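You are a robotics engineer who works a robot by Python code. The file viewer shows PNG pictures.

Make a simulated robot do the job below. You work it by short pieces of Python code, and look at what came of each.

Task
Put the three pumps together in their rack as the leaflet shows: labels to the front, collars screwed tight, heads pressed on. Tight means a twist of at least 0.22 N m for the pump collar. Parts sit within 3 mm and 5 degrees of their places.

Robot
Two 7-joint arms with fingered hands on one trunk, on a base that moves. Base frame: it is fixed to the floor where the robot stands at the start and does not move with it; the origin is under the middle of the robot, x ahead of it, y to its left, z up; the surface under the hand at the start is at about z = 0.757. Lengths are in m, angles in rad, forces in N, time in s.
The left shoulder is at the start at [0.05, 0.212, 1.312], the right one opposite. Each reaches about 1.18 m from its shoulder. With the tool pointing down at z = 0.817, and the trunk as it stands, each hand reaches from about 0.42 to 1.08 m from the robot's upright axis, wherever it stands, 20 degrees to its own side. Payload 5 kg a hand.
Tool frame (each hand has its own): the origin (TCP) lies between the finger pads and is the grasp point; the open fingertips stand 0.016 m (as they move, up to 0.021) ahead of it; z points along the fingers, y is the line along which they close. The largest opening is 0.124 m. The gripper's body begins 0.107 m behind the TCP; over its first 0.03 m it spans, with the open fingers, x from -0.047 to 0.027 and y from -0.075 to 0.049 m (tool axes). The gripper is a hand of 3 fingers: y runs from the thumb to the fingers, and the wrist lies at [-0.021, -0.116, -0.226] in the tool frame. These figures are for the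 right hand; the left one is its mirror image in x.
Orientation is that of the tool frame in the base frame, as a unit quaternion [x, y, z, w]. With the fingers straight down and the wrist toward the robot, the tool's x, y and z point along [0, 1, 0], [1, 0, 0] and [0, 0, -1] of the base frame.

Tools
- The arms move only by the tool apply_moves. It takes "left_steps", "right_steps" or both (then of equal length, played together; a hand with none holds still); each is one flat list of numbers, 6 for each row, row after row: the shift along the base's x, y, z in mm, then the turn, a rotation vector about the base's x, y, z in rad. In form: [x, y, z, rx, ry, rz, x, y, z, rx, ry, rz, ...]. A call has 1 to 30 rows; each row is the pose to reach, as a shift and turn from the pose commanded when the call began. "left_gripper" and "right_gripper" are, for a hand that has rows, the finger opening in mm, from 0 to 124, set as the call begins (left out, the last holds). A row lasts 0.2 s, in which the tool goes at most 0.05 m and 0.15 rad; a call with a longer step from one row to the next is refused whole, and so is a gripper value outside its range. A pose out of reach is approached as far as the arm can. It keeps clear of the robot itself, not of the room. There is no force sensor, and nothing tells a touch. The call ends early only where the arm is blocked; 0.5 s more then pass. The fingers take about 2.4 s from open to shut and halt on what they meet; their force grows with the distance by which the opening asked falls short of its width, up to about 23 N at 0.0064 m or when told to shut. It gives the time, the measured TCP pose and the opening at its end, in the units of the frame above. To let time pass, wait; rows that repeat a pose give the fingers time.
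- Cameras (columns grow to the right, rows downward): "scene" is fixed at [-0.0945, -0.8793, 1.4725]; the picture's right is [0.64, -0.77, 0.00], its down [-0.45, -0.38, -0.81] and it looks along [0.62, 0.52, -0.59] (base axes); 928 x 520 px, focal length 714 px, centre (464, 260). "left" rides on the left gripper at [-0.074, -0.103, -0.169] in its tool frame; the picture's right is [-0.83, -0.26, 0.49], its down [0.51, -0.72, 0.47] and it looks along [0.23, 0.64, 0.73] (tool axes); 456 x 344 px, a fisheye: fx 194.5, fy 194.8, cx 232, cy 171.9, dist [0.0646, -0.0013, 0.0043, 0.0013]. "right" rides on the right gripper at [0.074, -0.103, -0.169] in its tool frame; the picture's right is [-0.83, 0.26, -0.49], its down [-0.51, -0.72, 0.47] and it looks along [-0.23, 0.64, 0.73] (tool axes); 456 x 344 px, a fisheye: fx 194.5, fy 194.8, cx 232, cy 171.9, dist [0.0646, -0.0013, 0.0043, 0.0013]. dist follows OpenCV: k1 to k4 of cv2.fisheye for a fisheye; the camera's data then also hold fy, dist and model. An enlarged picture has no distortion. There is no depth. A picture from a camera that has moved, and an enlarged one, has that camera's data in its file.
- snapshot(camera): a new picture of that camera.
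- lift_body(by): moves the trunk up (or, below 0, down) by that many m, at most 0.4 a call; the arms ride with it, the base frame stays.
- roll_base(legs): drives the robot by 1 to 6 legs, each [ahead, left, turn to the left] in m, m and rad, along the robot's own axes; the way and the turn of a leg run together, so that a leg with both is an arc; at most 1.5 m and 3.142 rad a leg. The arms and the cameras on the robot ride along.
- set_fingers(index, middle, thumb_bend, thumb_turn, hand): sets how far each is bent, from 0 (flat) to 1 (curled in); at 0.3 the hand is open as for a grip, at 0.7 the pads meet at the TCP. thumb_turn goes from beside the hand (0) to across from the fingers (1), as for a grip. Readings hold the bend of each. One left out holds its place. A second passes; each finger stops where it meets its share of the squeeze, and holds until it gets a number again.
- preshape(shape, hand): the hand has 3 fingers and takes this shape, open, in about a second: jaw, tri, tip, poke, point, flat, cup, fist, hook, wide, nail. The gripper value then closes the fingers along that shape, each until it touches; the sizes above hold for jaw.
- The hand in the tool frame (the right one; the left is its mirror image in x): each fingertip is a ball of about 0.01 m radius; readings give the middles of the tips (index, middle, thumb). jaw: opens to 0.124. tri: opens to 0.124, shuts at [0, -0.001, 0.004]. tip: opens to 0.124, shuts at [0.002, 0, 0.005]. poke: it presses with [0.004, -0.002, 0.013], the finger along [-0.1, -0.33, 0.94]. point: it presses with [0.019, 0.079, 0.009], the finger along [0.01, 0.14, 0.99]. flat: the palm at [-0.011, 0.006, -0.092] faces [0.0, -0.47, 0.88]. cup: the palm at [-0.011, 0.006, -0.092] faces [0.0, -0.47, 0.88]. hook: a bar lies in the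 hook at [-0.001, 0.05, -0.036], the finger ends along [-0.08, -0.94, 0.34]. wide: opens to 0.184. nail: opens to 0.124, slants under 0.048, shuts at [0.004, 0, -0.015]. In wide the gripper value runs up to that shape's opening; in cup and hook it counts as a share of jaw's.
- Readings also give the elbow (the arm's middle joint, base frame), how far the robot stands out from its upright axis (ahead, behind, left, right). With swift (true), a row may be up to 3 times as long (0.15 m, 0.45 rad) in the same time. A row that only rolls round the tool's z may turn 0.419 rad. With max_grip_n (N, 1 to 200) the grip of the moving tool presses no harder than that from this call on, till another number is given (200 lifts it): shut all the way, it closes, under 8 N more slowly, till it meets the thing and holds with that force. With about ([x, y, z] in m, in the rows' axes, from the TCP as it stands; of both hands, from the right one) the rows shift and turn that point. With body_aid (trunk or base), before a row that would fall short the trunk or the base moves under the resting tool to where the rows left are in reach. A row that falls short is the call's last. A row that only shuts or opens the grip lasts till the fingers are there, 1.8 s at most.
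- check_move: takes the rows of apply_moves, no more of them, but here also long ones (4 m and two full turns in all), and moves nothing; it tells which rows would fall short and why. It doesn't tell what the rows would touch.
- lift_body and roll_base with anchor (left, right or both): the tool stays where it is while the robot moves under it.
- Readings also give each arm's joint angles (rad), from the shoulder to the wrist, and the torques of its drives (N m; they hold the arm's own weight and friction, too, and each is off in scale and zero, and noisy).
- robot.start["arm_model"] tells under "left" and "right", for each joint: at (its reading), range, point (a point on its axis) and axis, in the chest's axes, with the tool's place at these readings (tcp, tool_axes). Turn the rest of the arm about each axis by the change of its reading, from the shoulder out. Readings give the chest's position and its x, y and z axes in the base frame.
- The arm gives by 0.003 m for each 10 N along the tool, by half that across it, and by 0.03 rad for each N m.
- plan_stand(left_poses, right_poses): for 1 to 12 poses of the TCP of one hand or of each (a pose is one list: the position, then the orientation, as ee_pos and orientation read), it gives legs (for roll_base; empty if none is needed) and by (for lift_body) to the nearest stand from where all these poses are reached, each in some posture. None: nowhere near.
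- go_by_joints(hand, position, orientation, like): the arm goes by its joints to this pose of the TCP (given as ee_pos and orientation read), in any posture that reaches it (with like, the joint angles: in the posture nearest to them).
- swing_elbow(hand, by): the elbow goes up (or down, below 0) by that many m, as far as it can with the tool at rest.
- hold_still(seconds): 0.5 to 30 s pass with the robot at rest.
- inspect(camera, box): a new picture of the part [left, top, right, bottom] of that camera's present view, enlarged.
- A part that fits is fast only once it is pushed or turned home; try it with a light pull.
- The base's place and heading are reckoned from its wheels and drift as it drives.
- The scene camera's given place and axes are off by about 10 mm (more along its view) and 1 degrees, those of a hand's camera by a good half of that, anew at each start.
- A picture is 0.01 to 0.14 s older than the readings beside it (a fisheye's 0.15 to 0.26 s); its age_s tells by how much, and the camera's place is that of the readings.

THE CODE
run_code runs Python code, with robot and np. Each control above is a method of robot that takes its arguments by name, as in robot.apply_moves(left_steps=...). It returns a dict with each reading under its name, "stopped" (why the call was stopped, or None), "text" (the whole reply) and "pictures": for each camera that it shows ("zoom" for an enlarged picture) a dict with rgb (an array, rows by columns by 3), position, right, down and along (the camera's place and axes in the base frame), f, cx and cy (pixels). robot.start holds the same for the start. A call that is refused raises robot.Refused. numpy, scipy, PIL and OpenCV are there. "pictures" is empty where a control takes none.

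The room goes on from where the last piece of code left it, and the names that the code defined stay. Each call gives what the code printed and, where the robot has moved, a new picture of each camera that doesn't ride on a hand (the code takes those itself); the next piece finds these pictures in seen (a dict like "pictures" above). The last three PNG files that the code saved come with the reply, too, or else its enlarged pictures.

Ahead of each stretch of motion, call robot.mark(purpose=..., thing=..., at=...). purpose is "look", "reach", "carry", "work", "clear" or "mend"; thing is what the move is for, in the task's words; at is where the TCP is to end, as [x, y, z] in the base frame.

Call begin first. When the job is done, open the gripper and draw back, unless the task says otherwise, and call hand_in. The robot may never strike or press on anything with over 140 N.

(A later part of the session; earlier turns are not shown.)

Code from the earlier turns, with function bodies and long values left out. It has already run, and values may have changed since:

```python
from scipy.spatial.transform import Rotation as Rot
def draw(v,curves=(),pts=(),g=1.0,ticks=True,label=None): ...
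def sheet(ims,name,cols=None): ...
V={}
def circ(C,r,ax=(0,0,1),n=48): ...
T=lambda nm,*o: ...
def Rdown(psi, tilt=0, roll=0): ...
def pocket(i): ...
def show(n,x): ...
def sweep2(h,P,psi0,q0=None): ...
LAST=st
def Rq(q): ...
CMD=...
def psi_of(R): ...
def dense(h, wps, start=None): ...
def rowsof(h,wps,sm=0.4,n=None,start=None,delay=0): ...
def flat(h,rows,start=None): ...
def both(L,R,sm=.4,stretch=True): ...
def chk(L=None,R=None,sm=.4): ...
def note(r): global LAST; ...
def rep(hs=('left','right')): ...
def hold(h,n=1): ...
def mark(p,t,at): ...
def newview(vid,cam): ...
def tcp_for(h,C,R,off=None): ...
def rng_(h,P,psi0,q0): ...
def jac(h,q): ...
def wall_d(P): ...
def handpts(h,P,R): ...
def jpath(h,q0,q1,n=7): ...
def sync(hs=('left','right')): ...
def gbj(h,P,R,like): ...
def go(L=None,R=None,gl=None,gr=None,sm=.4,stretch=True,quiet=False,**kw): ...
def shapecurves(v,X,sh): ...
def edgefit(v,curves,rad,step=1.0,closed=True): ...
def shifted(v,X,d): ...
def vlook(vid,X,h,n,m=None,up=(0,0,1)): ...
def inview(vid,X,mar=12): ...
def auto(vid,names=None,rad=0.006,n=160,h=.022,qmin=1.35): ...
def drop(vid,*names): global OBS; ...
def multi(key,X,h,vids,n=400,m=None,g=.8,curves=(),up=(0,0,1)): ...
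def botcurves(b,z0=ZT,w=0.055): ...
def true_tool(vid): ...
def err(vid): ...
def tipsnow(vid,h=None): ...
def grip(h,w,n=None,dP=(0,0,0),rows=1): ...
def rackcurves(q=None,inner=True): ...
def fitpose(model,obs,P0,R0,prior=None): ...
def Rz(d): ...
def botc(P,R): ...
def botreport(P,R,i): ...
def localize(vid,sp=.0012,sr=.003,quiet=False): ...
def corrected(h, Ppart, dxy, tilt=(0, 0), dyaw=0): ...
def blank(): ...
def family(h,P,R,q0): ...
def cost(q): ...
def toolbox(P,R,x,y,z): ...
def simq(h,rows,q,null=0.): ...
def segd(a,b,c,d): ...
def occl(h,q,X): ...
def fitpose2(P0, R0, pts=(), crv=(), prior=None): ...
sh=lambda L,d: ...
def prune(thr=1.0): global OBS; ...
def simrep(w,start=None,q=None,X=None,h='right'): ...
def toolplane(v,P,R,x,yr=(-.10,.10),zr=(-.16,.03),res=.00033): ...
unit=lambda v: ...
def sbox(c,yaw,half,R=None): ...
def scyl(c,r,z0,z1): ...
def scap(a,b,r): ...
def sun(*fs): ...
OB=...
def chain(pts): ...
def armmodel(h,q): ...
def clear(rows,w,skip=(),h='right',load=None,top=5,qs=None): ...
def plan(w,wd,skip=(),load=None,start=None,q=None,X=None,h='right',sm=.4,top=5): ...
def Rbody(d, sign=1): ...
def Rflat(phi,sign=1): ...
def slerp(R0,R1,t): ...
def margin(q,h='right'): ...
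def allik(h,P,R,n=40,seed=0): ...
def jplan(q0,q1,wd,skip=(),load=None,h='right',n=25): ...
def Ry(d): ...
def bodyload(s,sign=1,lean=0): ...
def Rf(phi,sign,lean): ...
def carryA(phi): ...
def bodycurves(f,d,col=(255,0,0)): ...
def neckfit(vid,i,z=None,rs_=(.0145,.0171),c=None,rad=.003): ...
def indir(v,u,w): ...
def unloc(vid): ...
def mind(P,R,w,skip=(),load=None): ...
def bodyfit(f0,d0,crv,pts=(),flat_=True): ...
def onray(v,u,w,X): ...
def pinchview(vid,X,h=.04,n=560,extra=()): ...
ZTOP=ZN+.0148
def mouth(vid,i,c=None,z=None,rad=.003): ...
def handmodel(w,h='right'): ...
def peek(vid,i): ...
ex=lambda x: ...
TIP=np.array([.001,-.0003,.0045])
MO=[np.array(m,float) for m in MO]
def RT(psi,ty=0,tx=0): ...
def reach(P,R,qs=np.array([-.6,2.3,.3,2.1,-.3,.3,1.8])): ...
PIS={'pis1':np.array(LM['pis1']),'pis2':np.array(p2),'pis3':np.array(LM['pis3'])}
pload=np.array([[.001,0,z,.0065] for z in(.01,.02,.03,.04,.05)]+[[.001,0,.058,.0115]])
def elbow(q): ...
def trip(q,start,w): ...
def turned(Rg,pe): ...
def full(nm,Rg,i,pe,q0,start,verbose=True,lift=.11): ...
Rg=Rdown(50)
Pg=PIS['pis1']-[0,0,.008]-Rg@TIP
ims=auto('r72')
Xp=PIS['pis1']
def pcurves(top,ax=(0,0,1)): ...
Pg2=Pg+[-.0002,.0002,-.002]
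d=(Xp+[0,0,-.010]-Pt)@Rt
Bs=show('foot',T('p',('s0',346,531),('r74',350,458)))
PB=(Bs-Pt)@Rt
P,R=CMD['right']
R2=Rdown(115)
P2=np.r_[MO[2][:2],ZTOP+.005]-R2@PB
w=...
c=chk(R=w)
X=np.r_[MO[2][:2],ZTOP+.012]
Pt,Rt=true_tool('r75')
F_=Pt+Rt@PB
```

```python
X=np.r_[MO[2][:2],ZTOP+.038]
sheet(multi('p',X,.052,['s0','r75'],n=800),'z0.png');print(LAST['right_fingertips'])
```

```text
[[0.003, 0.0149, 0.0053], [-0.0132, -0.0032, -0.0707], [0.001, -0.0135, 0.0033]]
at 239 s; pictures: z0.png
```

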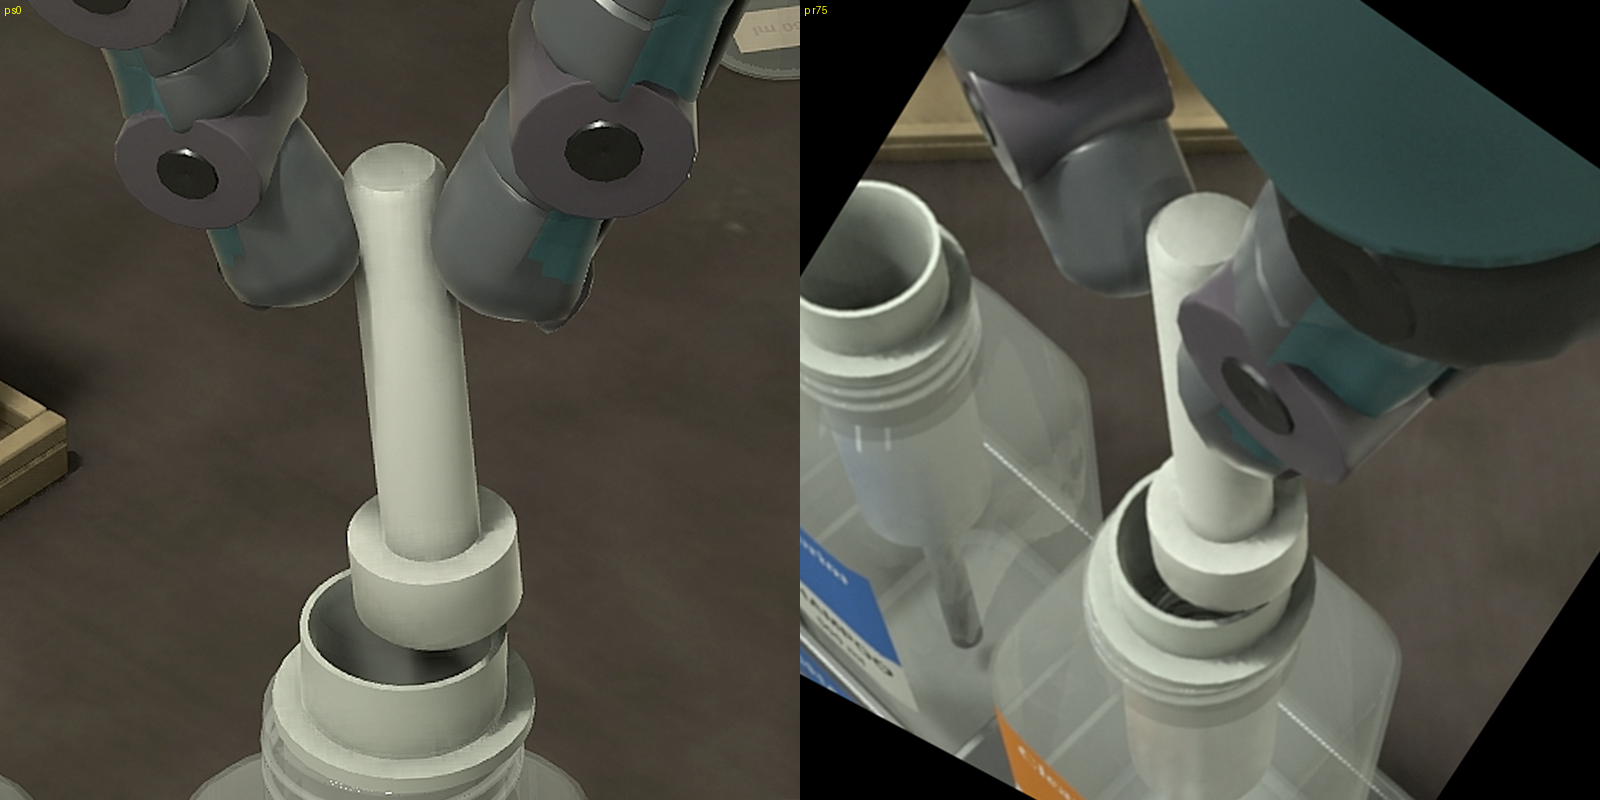

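```python
Tp=show('top',T('p',('s0',395,167),('r75',405,230)))
Dp=show('disc',T('p',('s0',432.5,531),('r75',427,505)))
M=show('mouth',T('p',('s0',403.5,625),('r75',401,547)))
ax=unit(Tp-Dp);F_=Dp-ax*.0115;print('axis',ax,'len',np.linalg.norm(Tp-Dp),'foot-mouth',np.round((F_-M)*1000,1))
sheet([draw(V[('p',k)],[circ(Dp,.0112,ax),circ(F_,.0112,ax),circ(Tp,.005,ax),(circ(M,.0138),(0,255,0))],g=.8) for k in('s0','r75')],'z0.png')
```

```text
top [ 0.4432 -0.5181  1.0135] [0.4, 0.4]
disc [ 0.4456 -0.5225  0.9548] [0.5, 0.5]
mouth [ 0.4421 -0.5207  0.94  ] [0.9, 0.9]
axis [-0.0417  0.0754  0.9963] len 0.05886197250547973 foot-mouth [ 4.  -2.7  3.4]
at 239 s; pictures: z0.png
```

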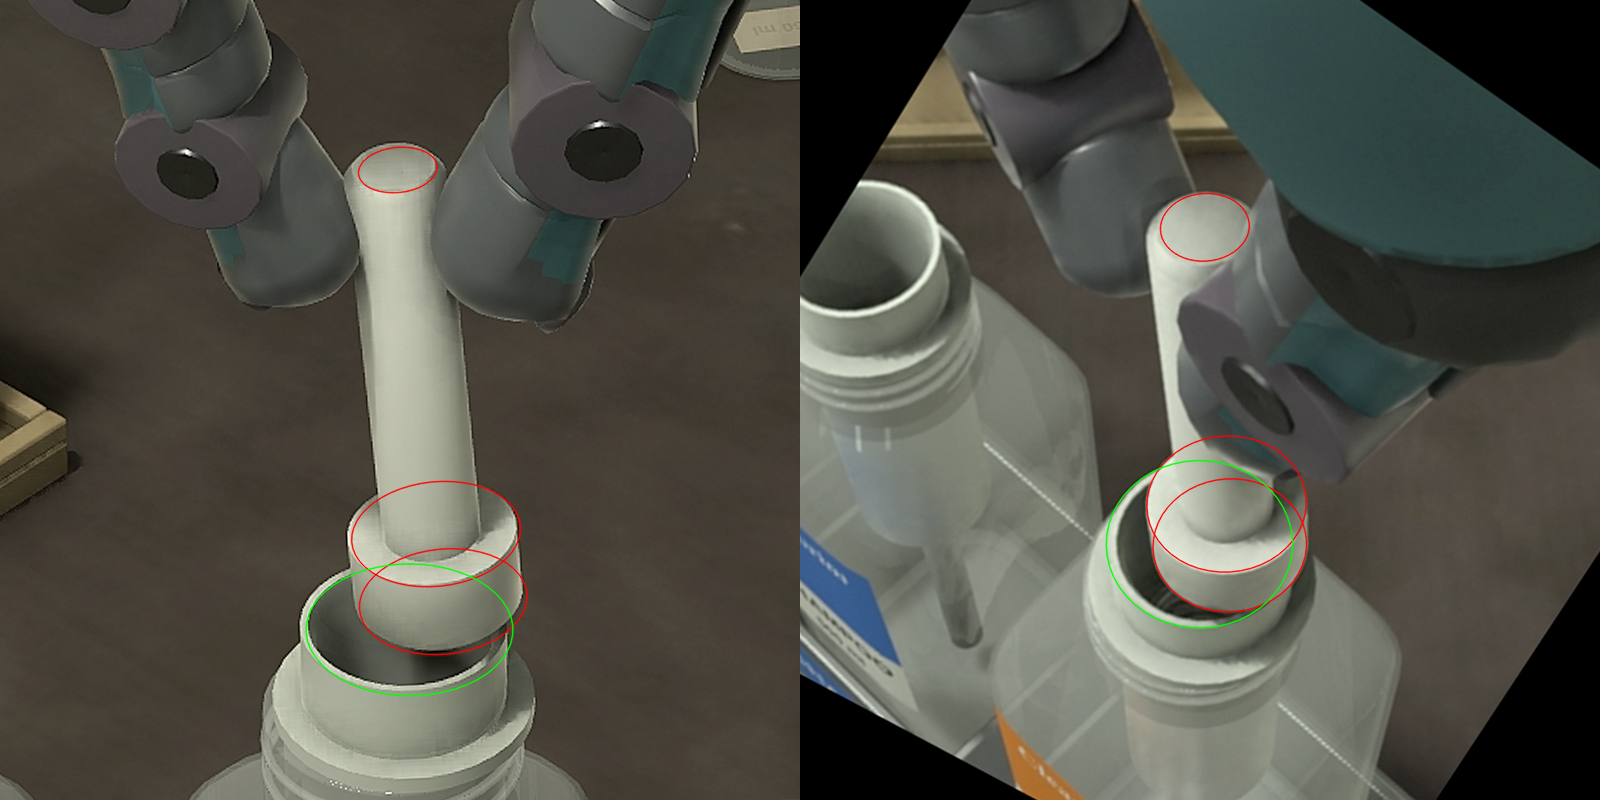

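```python
def eread(): return np.array(LAST['right_ee_pos'])-CMD['right'][0]
e0=eread();print(e0)
Pn,Rn=corrected('right',F_,(M-F_)[:2]+.4*e0[:2],ax[:2])
go(R=[(Pn,Rn,.03,.3)])
newview('r76','right')
X=np.r_[MO[2][:2],ZTOP+.036]
sheet(multi('p',X,.052,['s0','r76'],n=800),'z0.png')
```

```text
[ 0.0021 -0.0024  0.002 ]
4 rows
right t 240.5 cmd [ 0.4421 -0.521   1.0079] psi 115.0 err mm [ 1.2 -0.3  0.1] mrad [ 2. -0.  2.] w 0.0081 q [-0.    2.08 -0.24  1.79 -0.42  1.27  0.87] elbow [ 0.17 -0.64  1.49]
at 241 s; pictures: scene, z0.png
```

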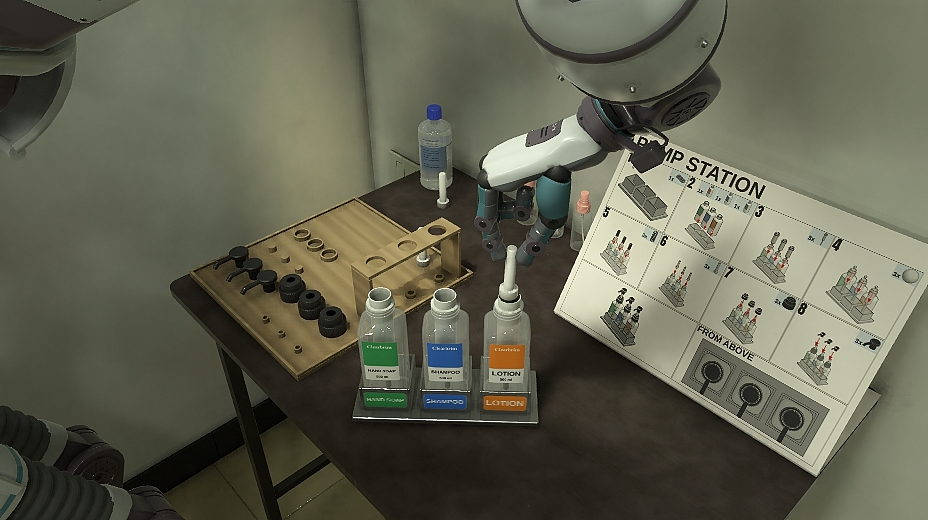

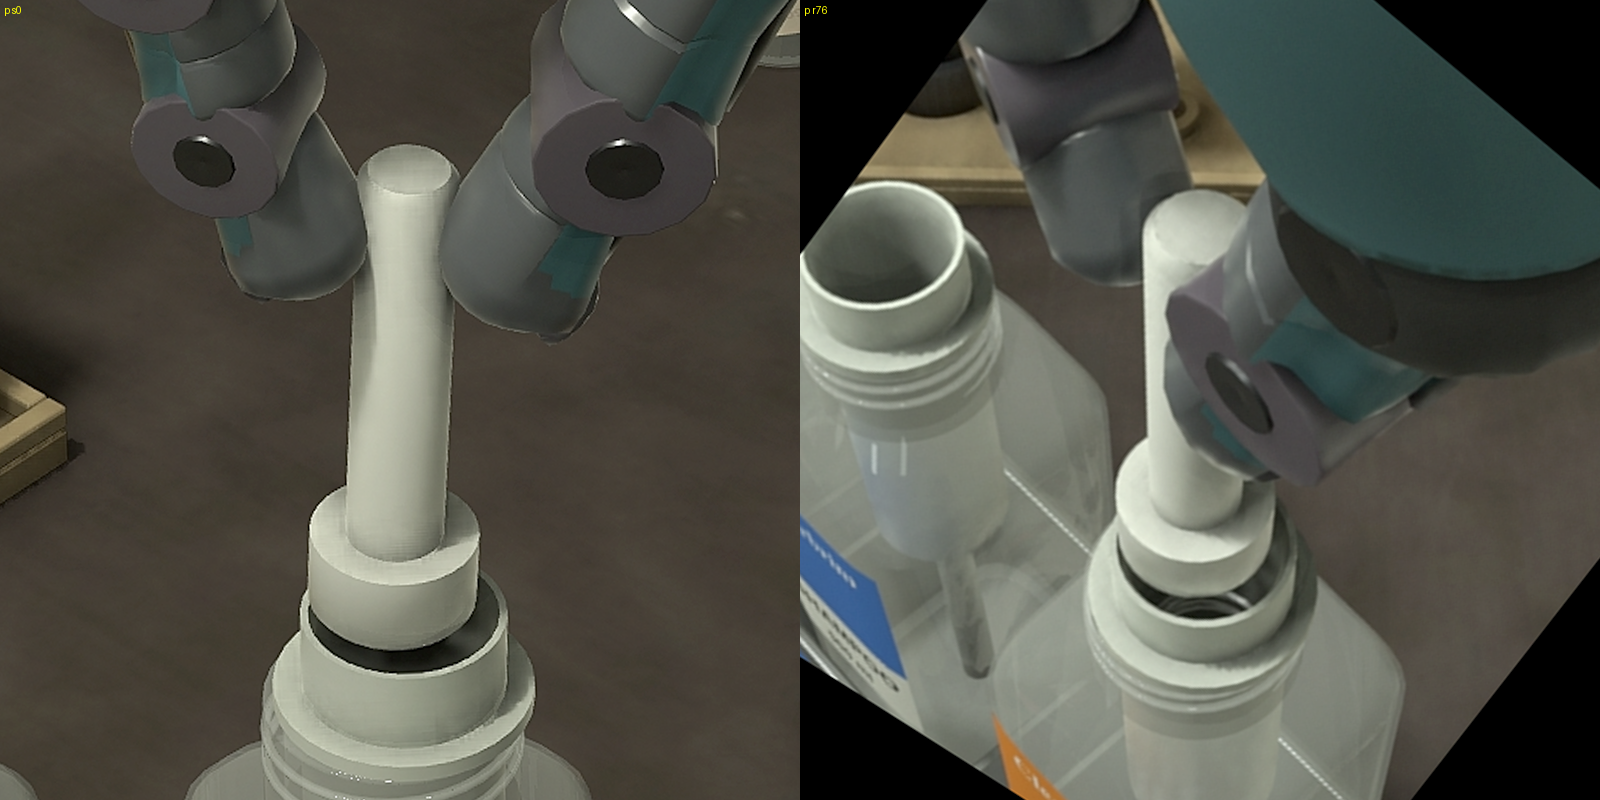

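```python
def pmeas(vid,top,disc,mo):
    Tp=T('p',('s0',*top[:2]),(vid,*top[2:]));Dp=T('p',('s0',*disc[:2]),(vid,*disc[2:]));M=T('p',('s0',*mo[:2]),(vid,*mo[2:]))
    ax=unit(Tp[0]-Dp[0]);F_=Dp[0]-ax*.0115
    print('res',Tp[1][0],Dp[1][0],M[1][0],'axis',np.round(ax,3),'len %.1f'%(1000*np.linalg.norm(Tp[0]-Dp[0])),'mouth',M[0],'foot-mouth',np.round((F_-M[0])*1000,1),'eread',eread())
    return F_,M[0],ax
F_,M,ax=pmeas('r76',(409,169,400,229),(394.5,530.5,395,494),(403.5,614,405,548));print(LAST['right_fingertips']);blank()
```

```text
res 0.6 0.6 0.5 axis [ 0.01  -0.03   0.999] len 58.9 mouth [ 0.4431 -0.5195  0.9388] foot-mouth [-1.5  0.7  3.4] eread [ 0.0012 -0.0003  0.0001]
[[0.0031, 0.0134, 0.005], [-0.0132, -0.0032, -0.0707], [0.0011, -0.0139, 0.0039]]
at 241 s; pictures: z0.png
```

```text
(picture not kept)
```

```python
Pn,Rn=corrected('right',F_,(M-F_)[:2]+.4*eread()[:2],.8*ax[:2]);Pn[2]-=.002
go(R=[(Pn,Rn,.02,.3)])
newview('r77','right')
X=np.r_[MO[2][:2],ZTOP+.006]
sheet(multi('p',X,.026,['s0','r77'],n=640),'z0.png')
```

```text
3 rows
right t 241.5 cmd [ 0.4436 -0.5203  1.0059] psi 115.0 err mm [ 0.9 -0.2  1.1] mrad [-1. -0. -1.] w 0.0081 q [-0.    2.09 -0.24  1.8  -0.44  1.24  0.88] elbow [ 0.17 -0.63  1.5 ]
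at 242 s; pictures: scene, z0.png
```

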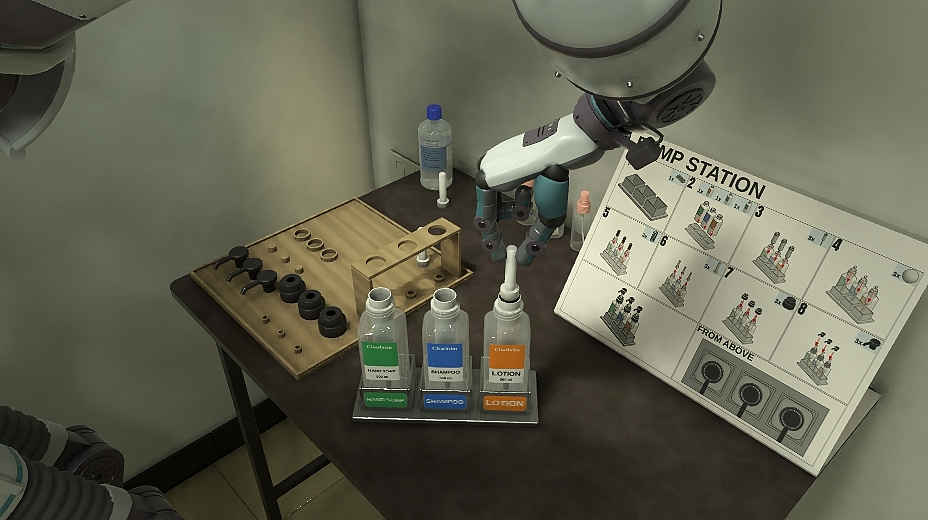

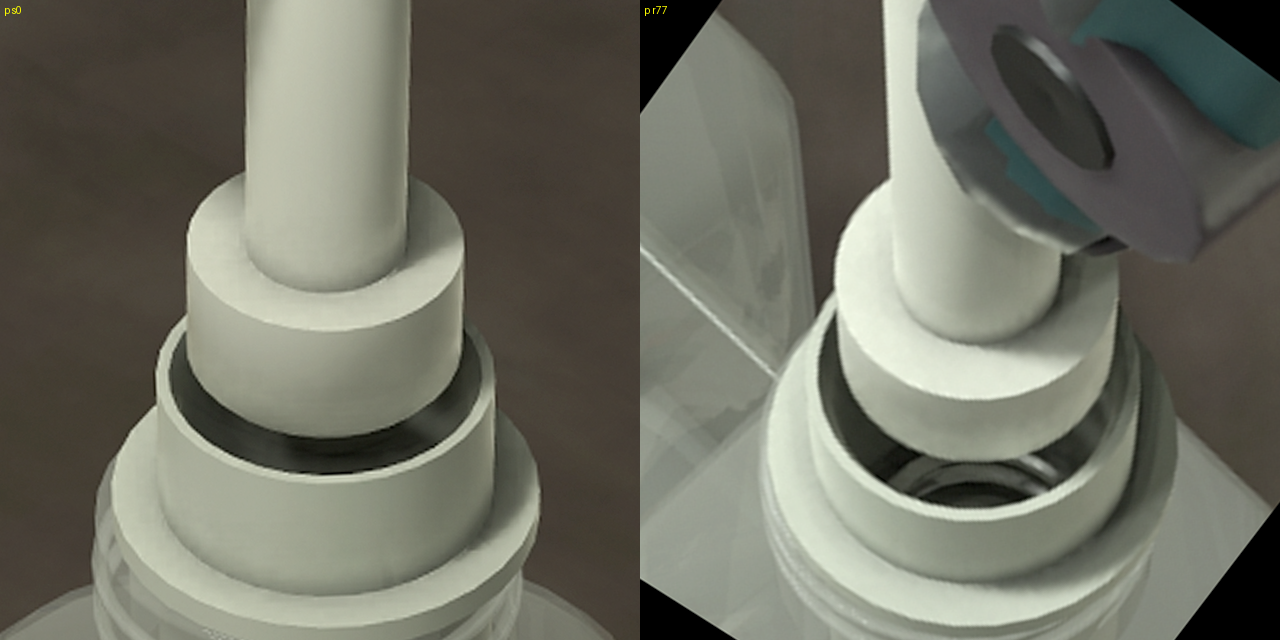

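```python
P,R=CMD['right']
go(R=[(P+[0,0,-.008],R,.02),(P+[0,0,-.0315],R,.04)])
newview('r78','right')
X=np.r_[MO[2][:2],ZTOP+.018]
sheet(multi('p',X,.04,['s0','r78'],n=480),'z0.png')
```

```text
7 rows
right t 243.2 cmd [ 0.4436 -0.5203  0.9744] psi 115.0 err mm [-1.5  0.9  2.5] mrad [-1. -0. -1.] w 0.0088 q [-0.07  2.06 -0.22  1.8  -0.46  1.2   0.87] elbow [ 0.18 -0.64  1.48]
at 243 s; pictures: scene, z0.png
```

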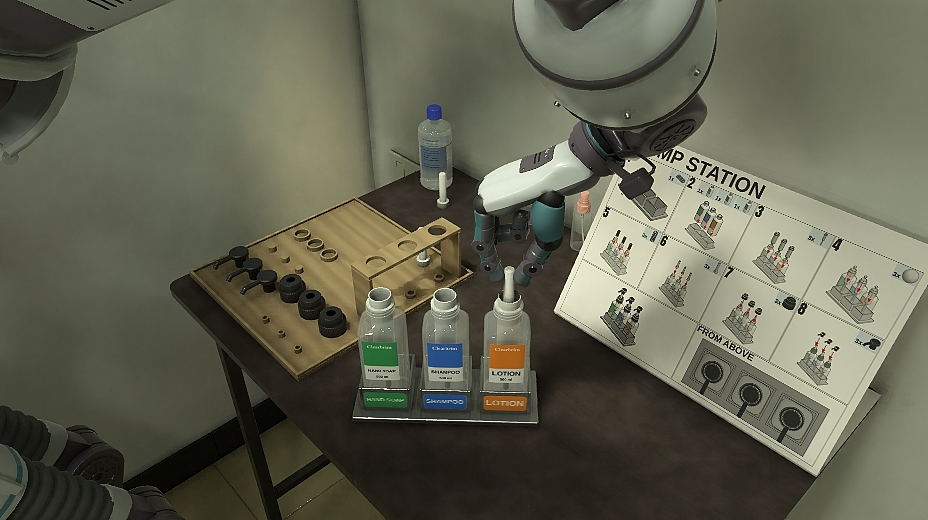

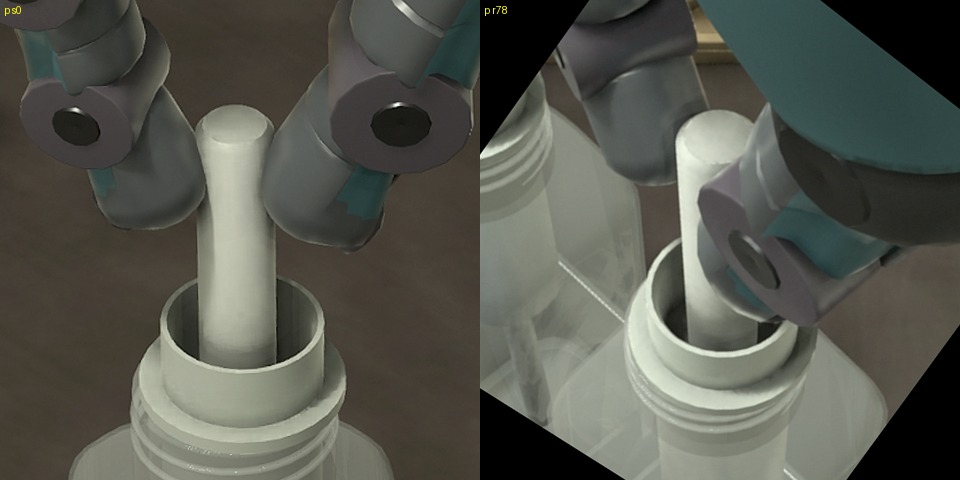

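```python
grip('right',30,6)
newview('r79','right')
sheet(multi('p',X,.04,['s0','r79'],n=600),'z0.png')
```

```text
t 244.9 w 0.0278 tips [[0.0021, 0.0236, 0.0045], [-0.0132, -0.0043, -0.0578], [-0.0002, -0.0247, 0.0035]]
at 245 s; pictures: scene, z0.png
```

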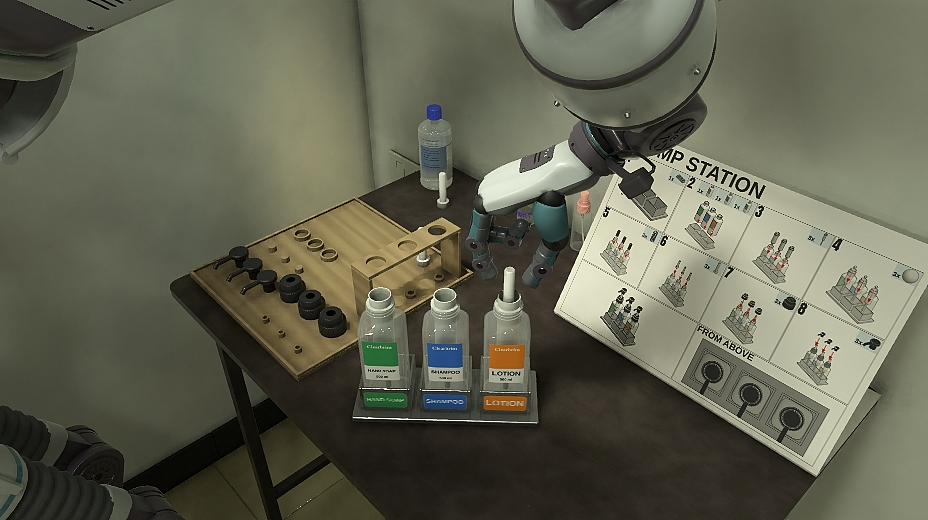

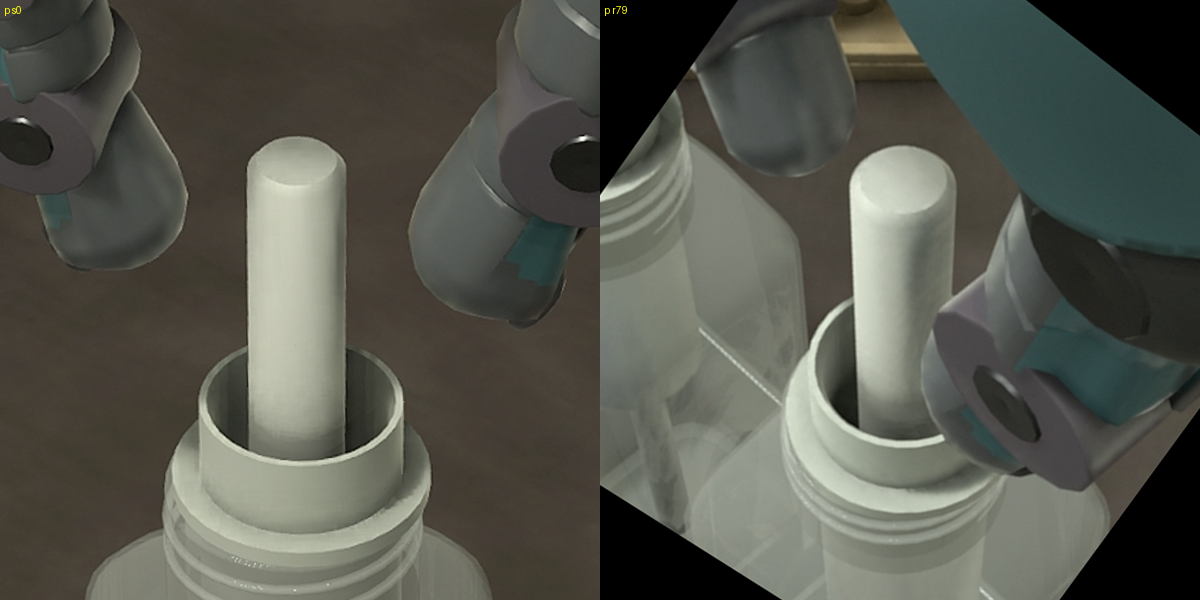

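```python
ST={}
ST[2]=show('stem top',T('p',('s0',297,161),('r79',303,181)))
OB['stem2']=scyl(MO[2][:2],.0068,ZTOP,ST[2][2]) if False else None
OB.pop('stem2');blank()
```

```text
stem top [ 0.4431 -0.5178  0.9803] [0.4, 0.4]
at 245 s; pictures: z0.png
```

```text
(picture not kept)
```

```python
ZS=.9805
OB['stem2']=scyl(MO[2],.0068,ZTOP,ZS)
P,R=CMD['right']
Xp=PIS['pis2']
for psi,ty in((0,-.15),(0,-.22),(3,-.25),(5,-.2),(-5,-.15),(5,-.3)):
    Rg=RT(psi,ty);Pg=Xp-[0,0,.009]-Rg@TIP;print(psi,ty,[round(1000*mind(Pg+[0,0,dz],Rg,.028,skip=('pis2',))[0],1) for dz in(0,.01,.02,.03,.04,.06)])
Rg=RT(2,-.22);Pg=Xp-[0,0,.009]-Rg@TIP
w=[(P+[0,0,.03],R,.15),(Pg+[-.02,-.03,.13],RT(15,-.19)),(Pg+[0,0,.075],Rg,.15),(Pg+[0,0,.05],Rg,.08)]
plan(w,.028,X=[Xp]);c=chk(R=w)
```

```text
0 -0.15 [np.float64(9.8), np.float64(13.8), np.float64(13.5), np.float64(13.2), np.float64(14.0), np.float64(24.8)]
0 -0.22 [np.float64(12.8), np.float64(15.2), np.float64(14.2), np.float64(13.3), np.float64(14.1), np.float64(25.0)]
3 -0.25 [np.float64(14.6), np.float64(14.2), np.float64(13.2), np.float64(12.1), np.float64(13.0), np.float64(24.2)]
5 -0.2 [np.float64(12.7), np.float64(12.2), np.float64(11.7), np.float64(11.2), np.float64(12.2), np.float64(23.6)]
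-5 -0.15 [np.float64(9.1), np.float64(14.8), np.float64(15.8), np.float64(15.2), np.float64(16.0), np.float64(26.3)]
5 -0.3 [np.float64(15.5), np.float64(14.1), np.float64(12.8), np.float64(11.4), np.float64(12.3), np.float64(23.7)]
20 rows; q [-0.7   2.55  0.41  2.24  0.53 -0.99  1.98] elbow [ 0.42 -0.47  1.46] margins [0.45 0.02 2.15 0.17 2.31 0.79 1.02] err 0.000 step 0.17 view 0.095
  clear: stem2 6 (index r0), stand 18 (thumb r19), top2 27 (thumb r0), pis2 34 (index r19), bottle2 41 (thumb r0)
20 rows: every row is in reach
right fingertips at the last pose, as now bent (base frame): [[0.619, -0.232, 0.878], [0.591, -0.234, 0.943], [0.57, -0.235, 0.881]]
at 245 s; pictures: scene
```

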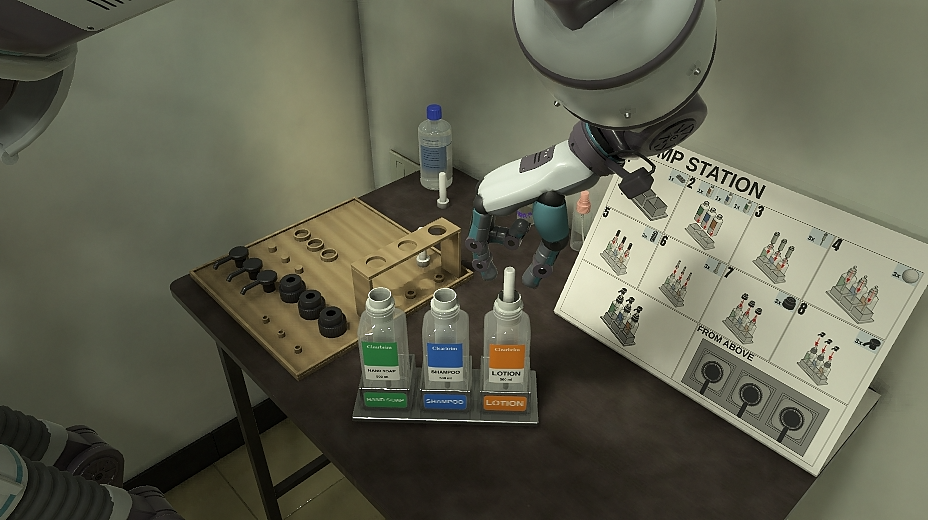

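```python
w=[(P+[0,0,.042],R,.15),(Pg+[-.02,-.03,.14],RT(15,-.19)),(Pg+[0,0,.075],Rg,.15),(Pg+[0,0,.022],Rg,.08)]
plan(w,.028,X=[Xp]);c=chk(R=w);assert 'every row' in c['text']
mark('reach','piston',Pg)
go(R=w)
newview('r80','right');ims=auto('r80');sheet(ims,'z1.png',8);localize('r80');err('r80')
sheet(pinchview('r80',Xp-[0,0,.015],.06,700,extra=pcurves(Xp)),'z0.png')
Pt,Rt=true_tool('r80');print('stem in tool after descent',np.round((Xp+[0,0,-.009+.022]-Pt)@Rt*1000,1))
```

```text
22 rows; q [-0.77  2.55  0.43  2.21  0.49 -1.    2.  ] elbow [ 0.43 -0.47  1.43] margins [0.38 0.02 2.14 0.16 2.3  0.78 1.  ] err 0.000 step 0.17 view 0.072
  clear: stem2 6 (index r0), pis2 12 (index r21), stand 13 (thumb r20), top2 28 (thumb r0), bottle2 42 (thumb r0)
22 rows: every row is in reach
right fingertips at the last pose, as now bent (base frame): [[0.619, -0.232, 0.85], [0.591, -0.234, 0.915], [0.57, -0.235, 0.853]]
22 rows
right t 249.8 cmd [ 0.5954 -0.2335  0.8544] psi 2.0 err mm [2.2 0.  0.5] mrad [0. 2. 0.] w 0.028 q [-0.87  2.38  0.61  2.22  0.51 -1.1   1.79] elbow [ 0.41 -0.53  1.38]
r80 VEX [-0.1 -0.3 -0.8  0.1  0.3 -0.4] {'ring2': 0.1, 'ring3': 0.1, 'holeF': 6.1, 'holeM': 0.3}
r80 camera says true-cmd mm [0.4 0.7 0.7] mrad [-0.6  4.3  2.4]
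stem in tool after descent [ 0.5 -0.7  5.3]
at 250 s; pictures: scene, z1.png, z0.png
```

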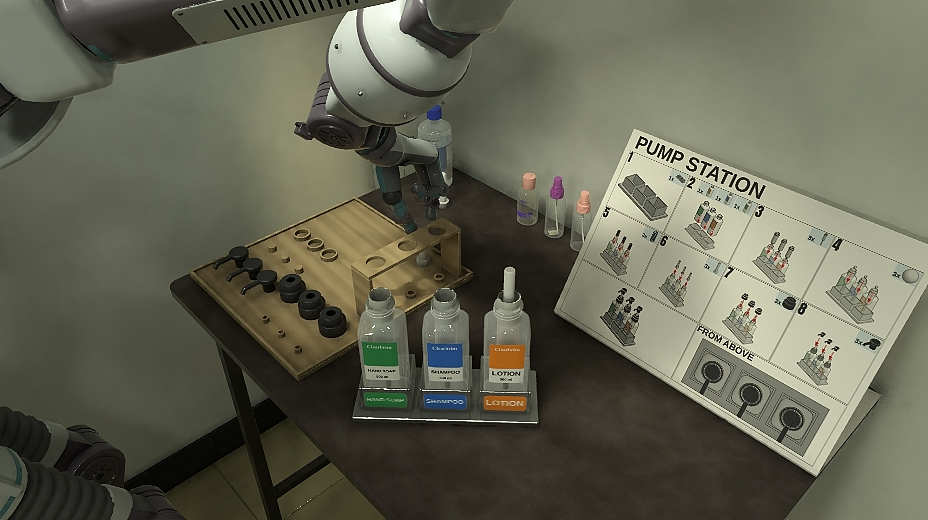

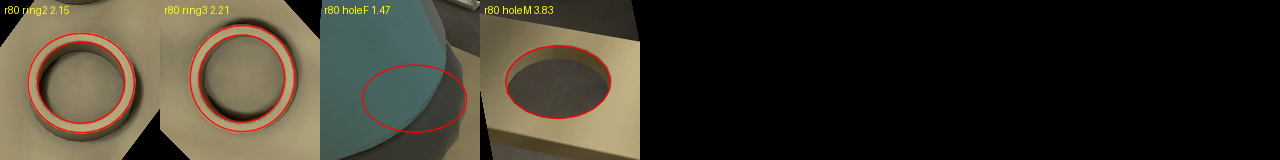

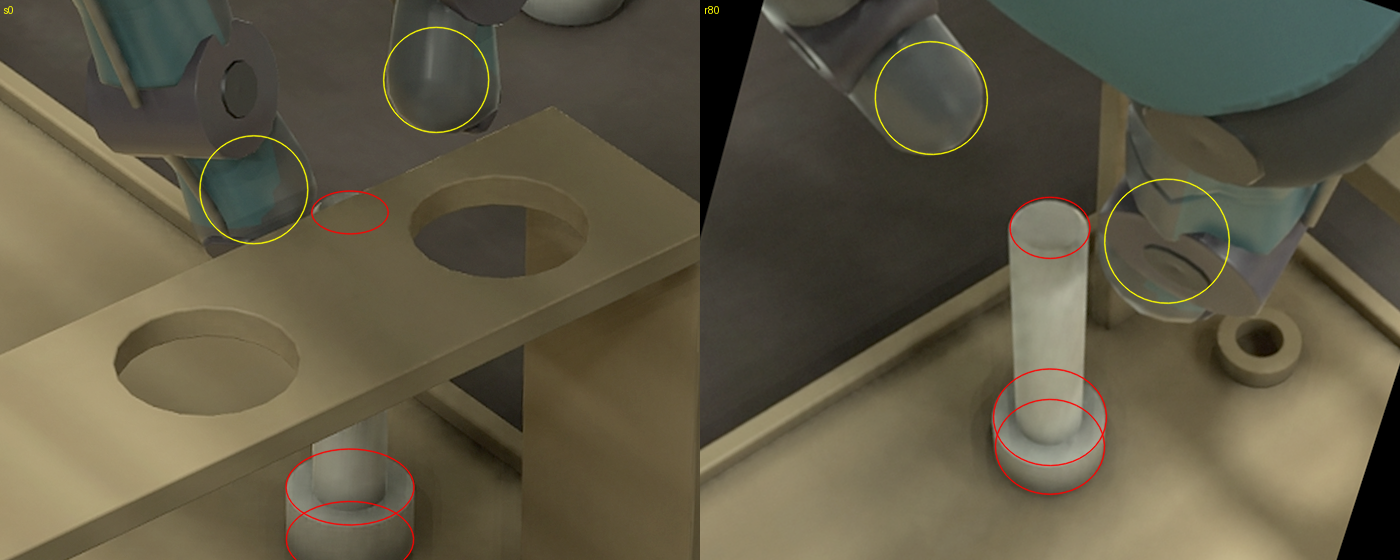

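```python
Pg2=Pg+[-.0004,-.0008,-.0012]
go(R=[(Pg2,Rg,.06)])
newview('r81','right');auto('r81',['ring1','ring2','ring3','holeM','holeN']);localize('r81');err('r81')
Pt,Rt=true_tool('r81');d=(Xp+[0,0,-.010]-Pt)@Rt;print('stem in tool',np.round(d*1000,1))
ims=multi('p',Xp-[0,0,.015],.05,['r81'],n=500,curves=pcurves(Xp))
if abs(d[0]-.0013)<.0016 and abs(d[1])<.002:
    r=grip('right',0,6,rows=2);assert r['right_gripper_width']<.016
    mark('carry','piston',np.r_[MO[1][:2],ZTOP+.035])
    go(R=[(Pg2+[0,.002,.03],Rg,.08),(Pg2+[0,.004,.112],Rg,.15)])
    newview('r82','right');auto('r82',['ring1','ring2','ring3','holeM','holeN']);localize('r82');err('r82')
    ims=multi('p',Xp+[0,.004,.075],.052,['s0','r82'],n=800)
sheet(ims,'z0.png')
```

```text
4 rows
right t 250.8 cmd [ 0.595  -0.2343  0.8312] psi 2.0 err mm [ 1.1 -0.8  1.9] mrad [0. 2. 0.] w 0.028 q [-0.91  2.39  0.61  2.2   0.47 -1.1   1.81] elbow [ 0.42 -0.53  1.36]
r81 VEX [ 1.2 -0.6 -1.3  0.5 -0.7 -1.3] {'ring2': 0.1, 'ring3': 0.1, 'holeM': 0.1}
r81 camera says true-cmd mm [ 0.  -0.9  3.8] mrad [0.1 3.9 1.6]
stem in tool [3.4 0.2 7.6]
at 251 s; pictures: scene, z0.png
```

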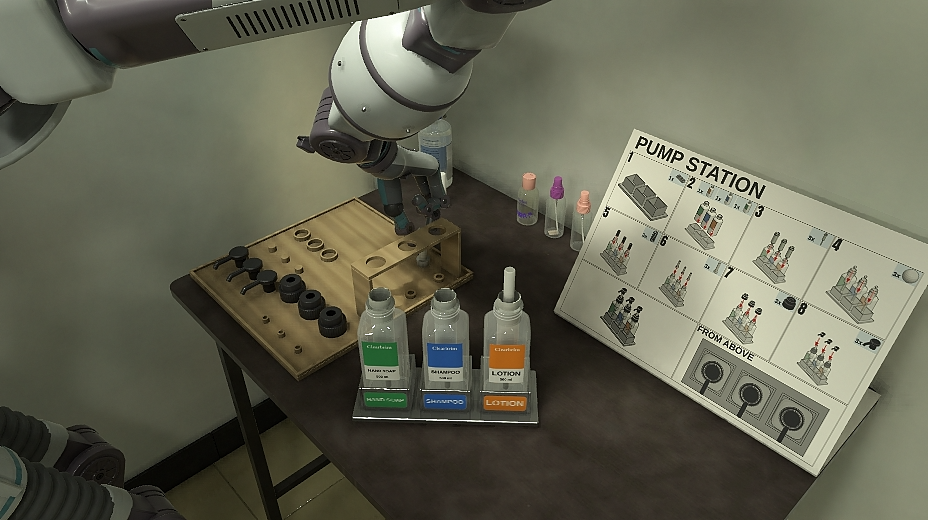

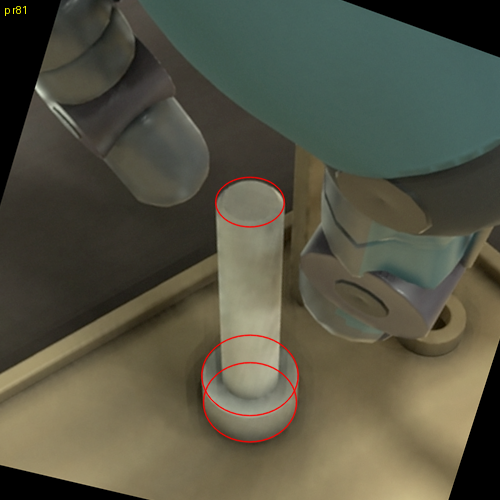

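```python
Pg2=Pg2+[0,.0015,-.002]
go(R=[(Pg2,Rg,.03)])
newview('r81b','right');auto('r81b',['ring1','ring2','ring3','holeM','holeN']);localize('r81b');err('r81b')
Pt,Rt=true_tool('r81b');d=(Xp+[0,0,-.010]-Pt)@Rt;print('stem in tool',np.round(d*1000,1))
ims=multi('p',Xp-[0,0,.015],.05,['r81b'],n=500,curves=pcurves(Xp))
if abs(d[0]-.0013)<.0016 and abs(d[1])<.002:
    r=grip('right',0,6,rows=2);assert r['right_gripper_width']<.016
    mark('carry','piston',np.r_[MO[1][:2],ZTOP+.035])
    go(R=[(Pg2+[0,.002,.03],Rg,.08),(Pg2+[0,.004,.114],Rg,.15)])
    newview('r82','right');auto('r82',['ring1','ring2','ring3','holeM','holeN']);localize('r82');err('r82')
    ims=multi('p',Xp+[0,.004,.075],.052,['s0','r82'],n=800)
sheet(ims,'z0.png')
```

```text
3 rows
right t 251.6 cmd [ 0.595  -0.2328  0.8292] psi 2.0 err mm [-0.2  0.4  0.5] mrad [0. 2. 0.] w 0.028 q [-0.92  2.39  0.62  2.2   0.47 -1.1   1.82] elbow [ 0.42 -0.53  1.36]
r81b VEX [ 0.9 -0.8  0.3  0.5  1.   0. ] {'ring2': 0.1, 'ring3': 0.0, 'holeM': 0.0}
r81b camera says true-cmd mm [-0.2 -0.5  2.4] mrad [1.7 3.7 2. ]
stem in tool [0.8 0.3 4.7]
t 253.1 w 0.0076 tips [[0.0031, 0.0109, 0.0052], [-0.0134, -0.0054, -0.0604], [-0.0007, -0.0167, 0.0027]]
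7 rows
right t 255.0 cmd [ 0.595  -0.2288  0.9432] psi 2.0 err mm [-1.9 -1.   2.7] mrad [0. 2. 0.] w 0.0071 q [-0.68  2.34  0.63  2.31  0.69 -1.11  1.68] elbow [ 0.37 -0.55  1.43]
r82 VEX [-0.9  0.4 -0.  -0.6 -1.1  0.2] {'ring1': 0.0, 'ring2': 0.1, 'ring3': 0.1, 'holeM': 0.1}
r82 camera says true-cmd mm [-1.5 -0.8  1.1] mrad [0.8 4.2 1.9]
at 255 s; pictures: scene, z0.png
```

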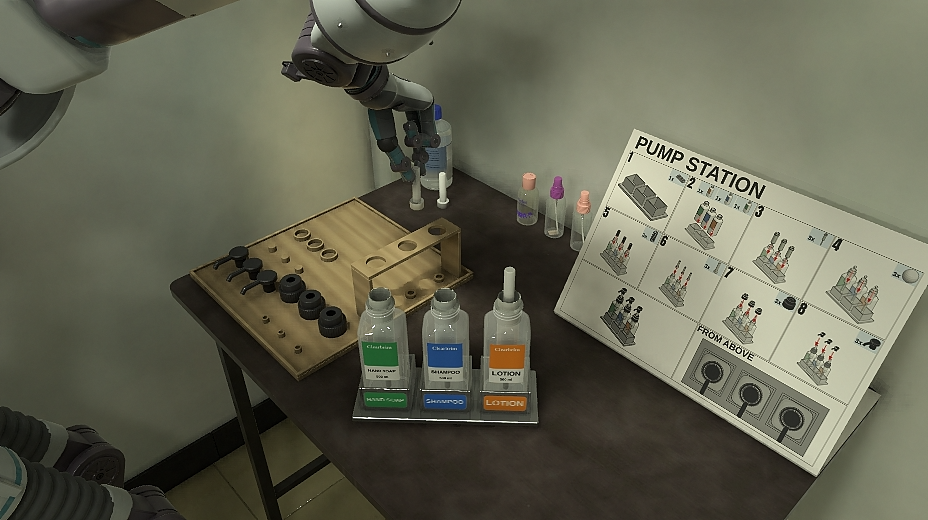

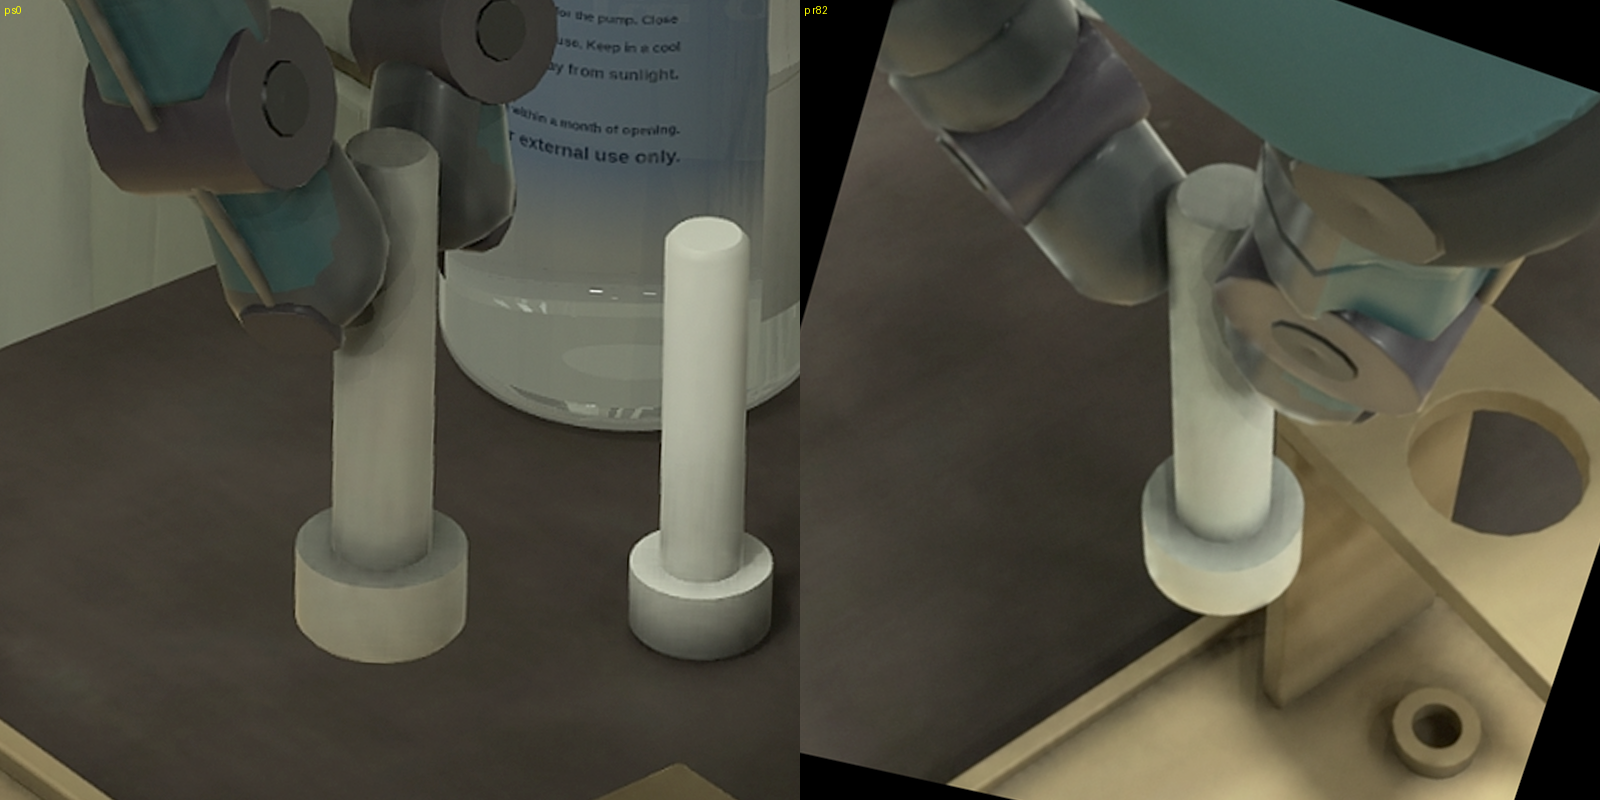

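```python
def inhand(vid,top,disc):
    Tp=T('p',('s0',*top[:2]),(vid,*top[2:]));Dp=T('p',('s0',*disc[:2]),(vid,*disc[2:]));ax=unit(Tp[0]-Dp[0]);F_=Dp[0]-ax*.0115
    Pt,Rt=true_tool(vid);print(Tp[1],Dp[1],ax,np.linalg.norm(Tp[0]-Dp[0]));return (F_-Pt)@Rt,ax@Rt
def upright(Rg,axt,pe):
    a=Rg@axt;D=Rot.from_rotvec([a[1],-a[0],0]).as_matrix();return turned(D@Rg,pe)
PB,AX=inhand('r82',(388,147,418,196),(381.5,543,423,507));print(PB,AX)
OB.pop('pis2',None)
P,R=CMD['right']
pl=np.array([[*(PB+AX*t),.0065] for t in(.02,.03,.04,.05,.06)]+[[*(PB+AX*.011),.0112]])
for pe in(100,115,130):
    R2=upright(R,AX,pe);P2=np.r_[MO[1][:2],ZTOP+.005]-R2@PB
    w=[(P+[-.03,-.03,.065],turned(R,15)),(P2+[.03,.045,.022],turned(R2,pe-6)),(P2+[0,0,.014],R2,.12),(P2,R2,.05)]
    plan(w,.009,load=pl,X=[np.r_[MO[1][:2],ZTOP],np.r_[MO[1][:2],ZTOP+.07]])
blank()
```

```text
[np.float64(0.0), np.float64(0.0)] [np.float64(0.3), np.float64(0.3)] [ 0.0271 -0.0006  0.9996] 0.05893526984261216
[ 0.0138 -0.0025  0.0627] [-0.2188  0.0229 -0.9755]
18 rows; q [ 0.04  2.5  -0.66  2.16  0.38  0.82  0.19] elbow [ 0.21 -0.52  1.63] margins [0.5  0.02 1.9  0.08 1.6  0.91 1.36] err 0.000 step 0.43 view 0.088 0.039
  clear: top1 4 (load r17), bottle1 19 (load r17), stand 34 (load r0), top2 51 (load r17), top0 53 (load r17)
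20 rows; q [-0.    2.5  -0.59  2.11  0.2   0.91  0.15] elbow [ 0.22 -0.52  1.62] margins [0.5  0.02 1.95 0.08 1.62 0.91 1.36] err 0.000 step 0.39 view 0.088 0.040
  clear: top1 4 (load r19), bottle1 19 (load r19), stand 34 (load r0), top2 51 (load r19), stem2 52 (thumb r19)
22 rows; q [-0.05  2.5  -0.51  2.07  0.04  1.    0.1 ] elbow [ 0.24 -0.51  1.62] margins [0.5  0.02 1.95 0.09 1.64 0.91 1.36] err 0.000 step 0.35 view 0.090 0.042
  clear: top1 4 (load r21), bottle1 19 (load r21), stand 34 (load r0), top2 51 (load r21), stem2 52 (thumb r21)
at 255 s; pictures: z0.png
```

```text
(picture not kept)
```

```python
pe=115;R2=upright(R,AX,pe);P2=np.r_[MO[1][:2],ZTOP+.005]-R2@PB
w=[(P+[-.03,-.03,.065],turned(R,15)),(P2+[.03,.045,.022],turned(R2,pe-6)),(P2+[0,0,.014],R2,.12),(P2,R2,.05)]
c=chk(R=w);assert 'every row' in c['text']
go(R=w)
newview('r83','right')
X=np.r_[MO[1][:2],ZTOP+.036]
sheet(multi('p',X,.052,['s0','r83'],n=800),'z0.png')
```

```text
20 rows: every row is in reach
right fingertips at the last pose, as now bent (base frame): [[0.388, -0.447, 1.005], [0.393, -0.462, 1.082], [0.402, -0.471, 1.007]]
20 rows
right t 259.6 cmd [ 0.3949 -0.4555  1.0088] psi 115.0 err mm [ 0.6 -1.8  3. ] mrad [ 2.  3. -4.] w 0.0072 q [ 0.14  2.34 -0.56  2.1  -0.06  0.91  0.41] elbow [ 0.16 -0.57  1.59]
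at 260 s; pictures: scene, z0.png
```

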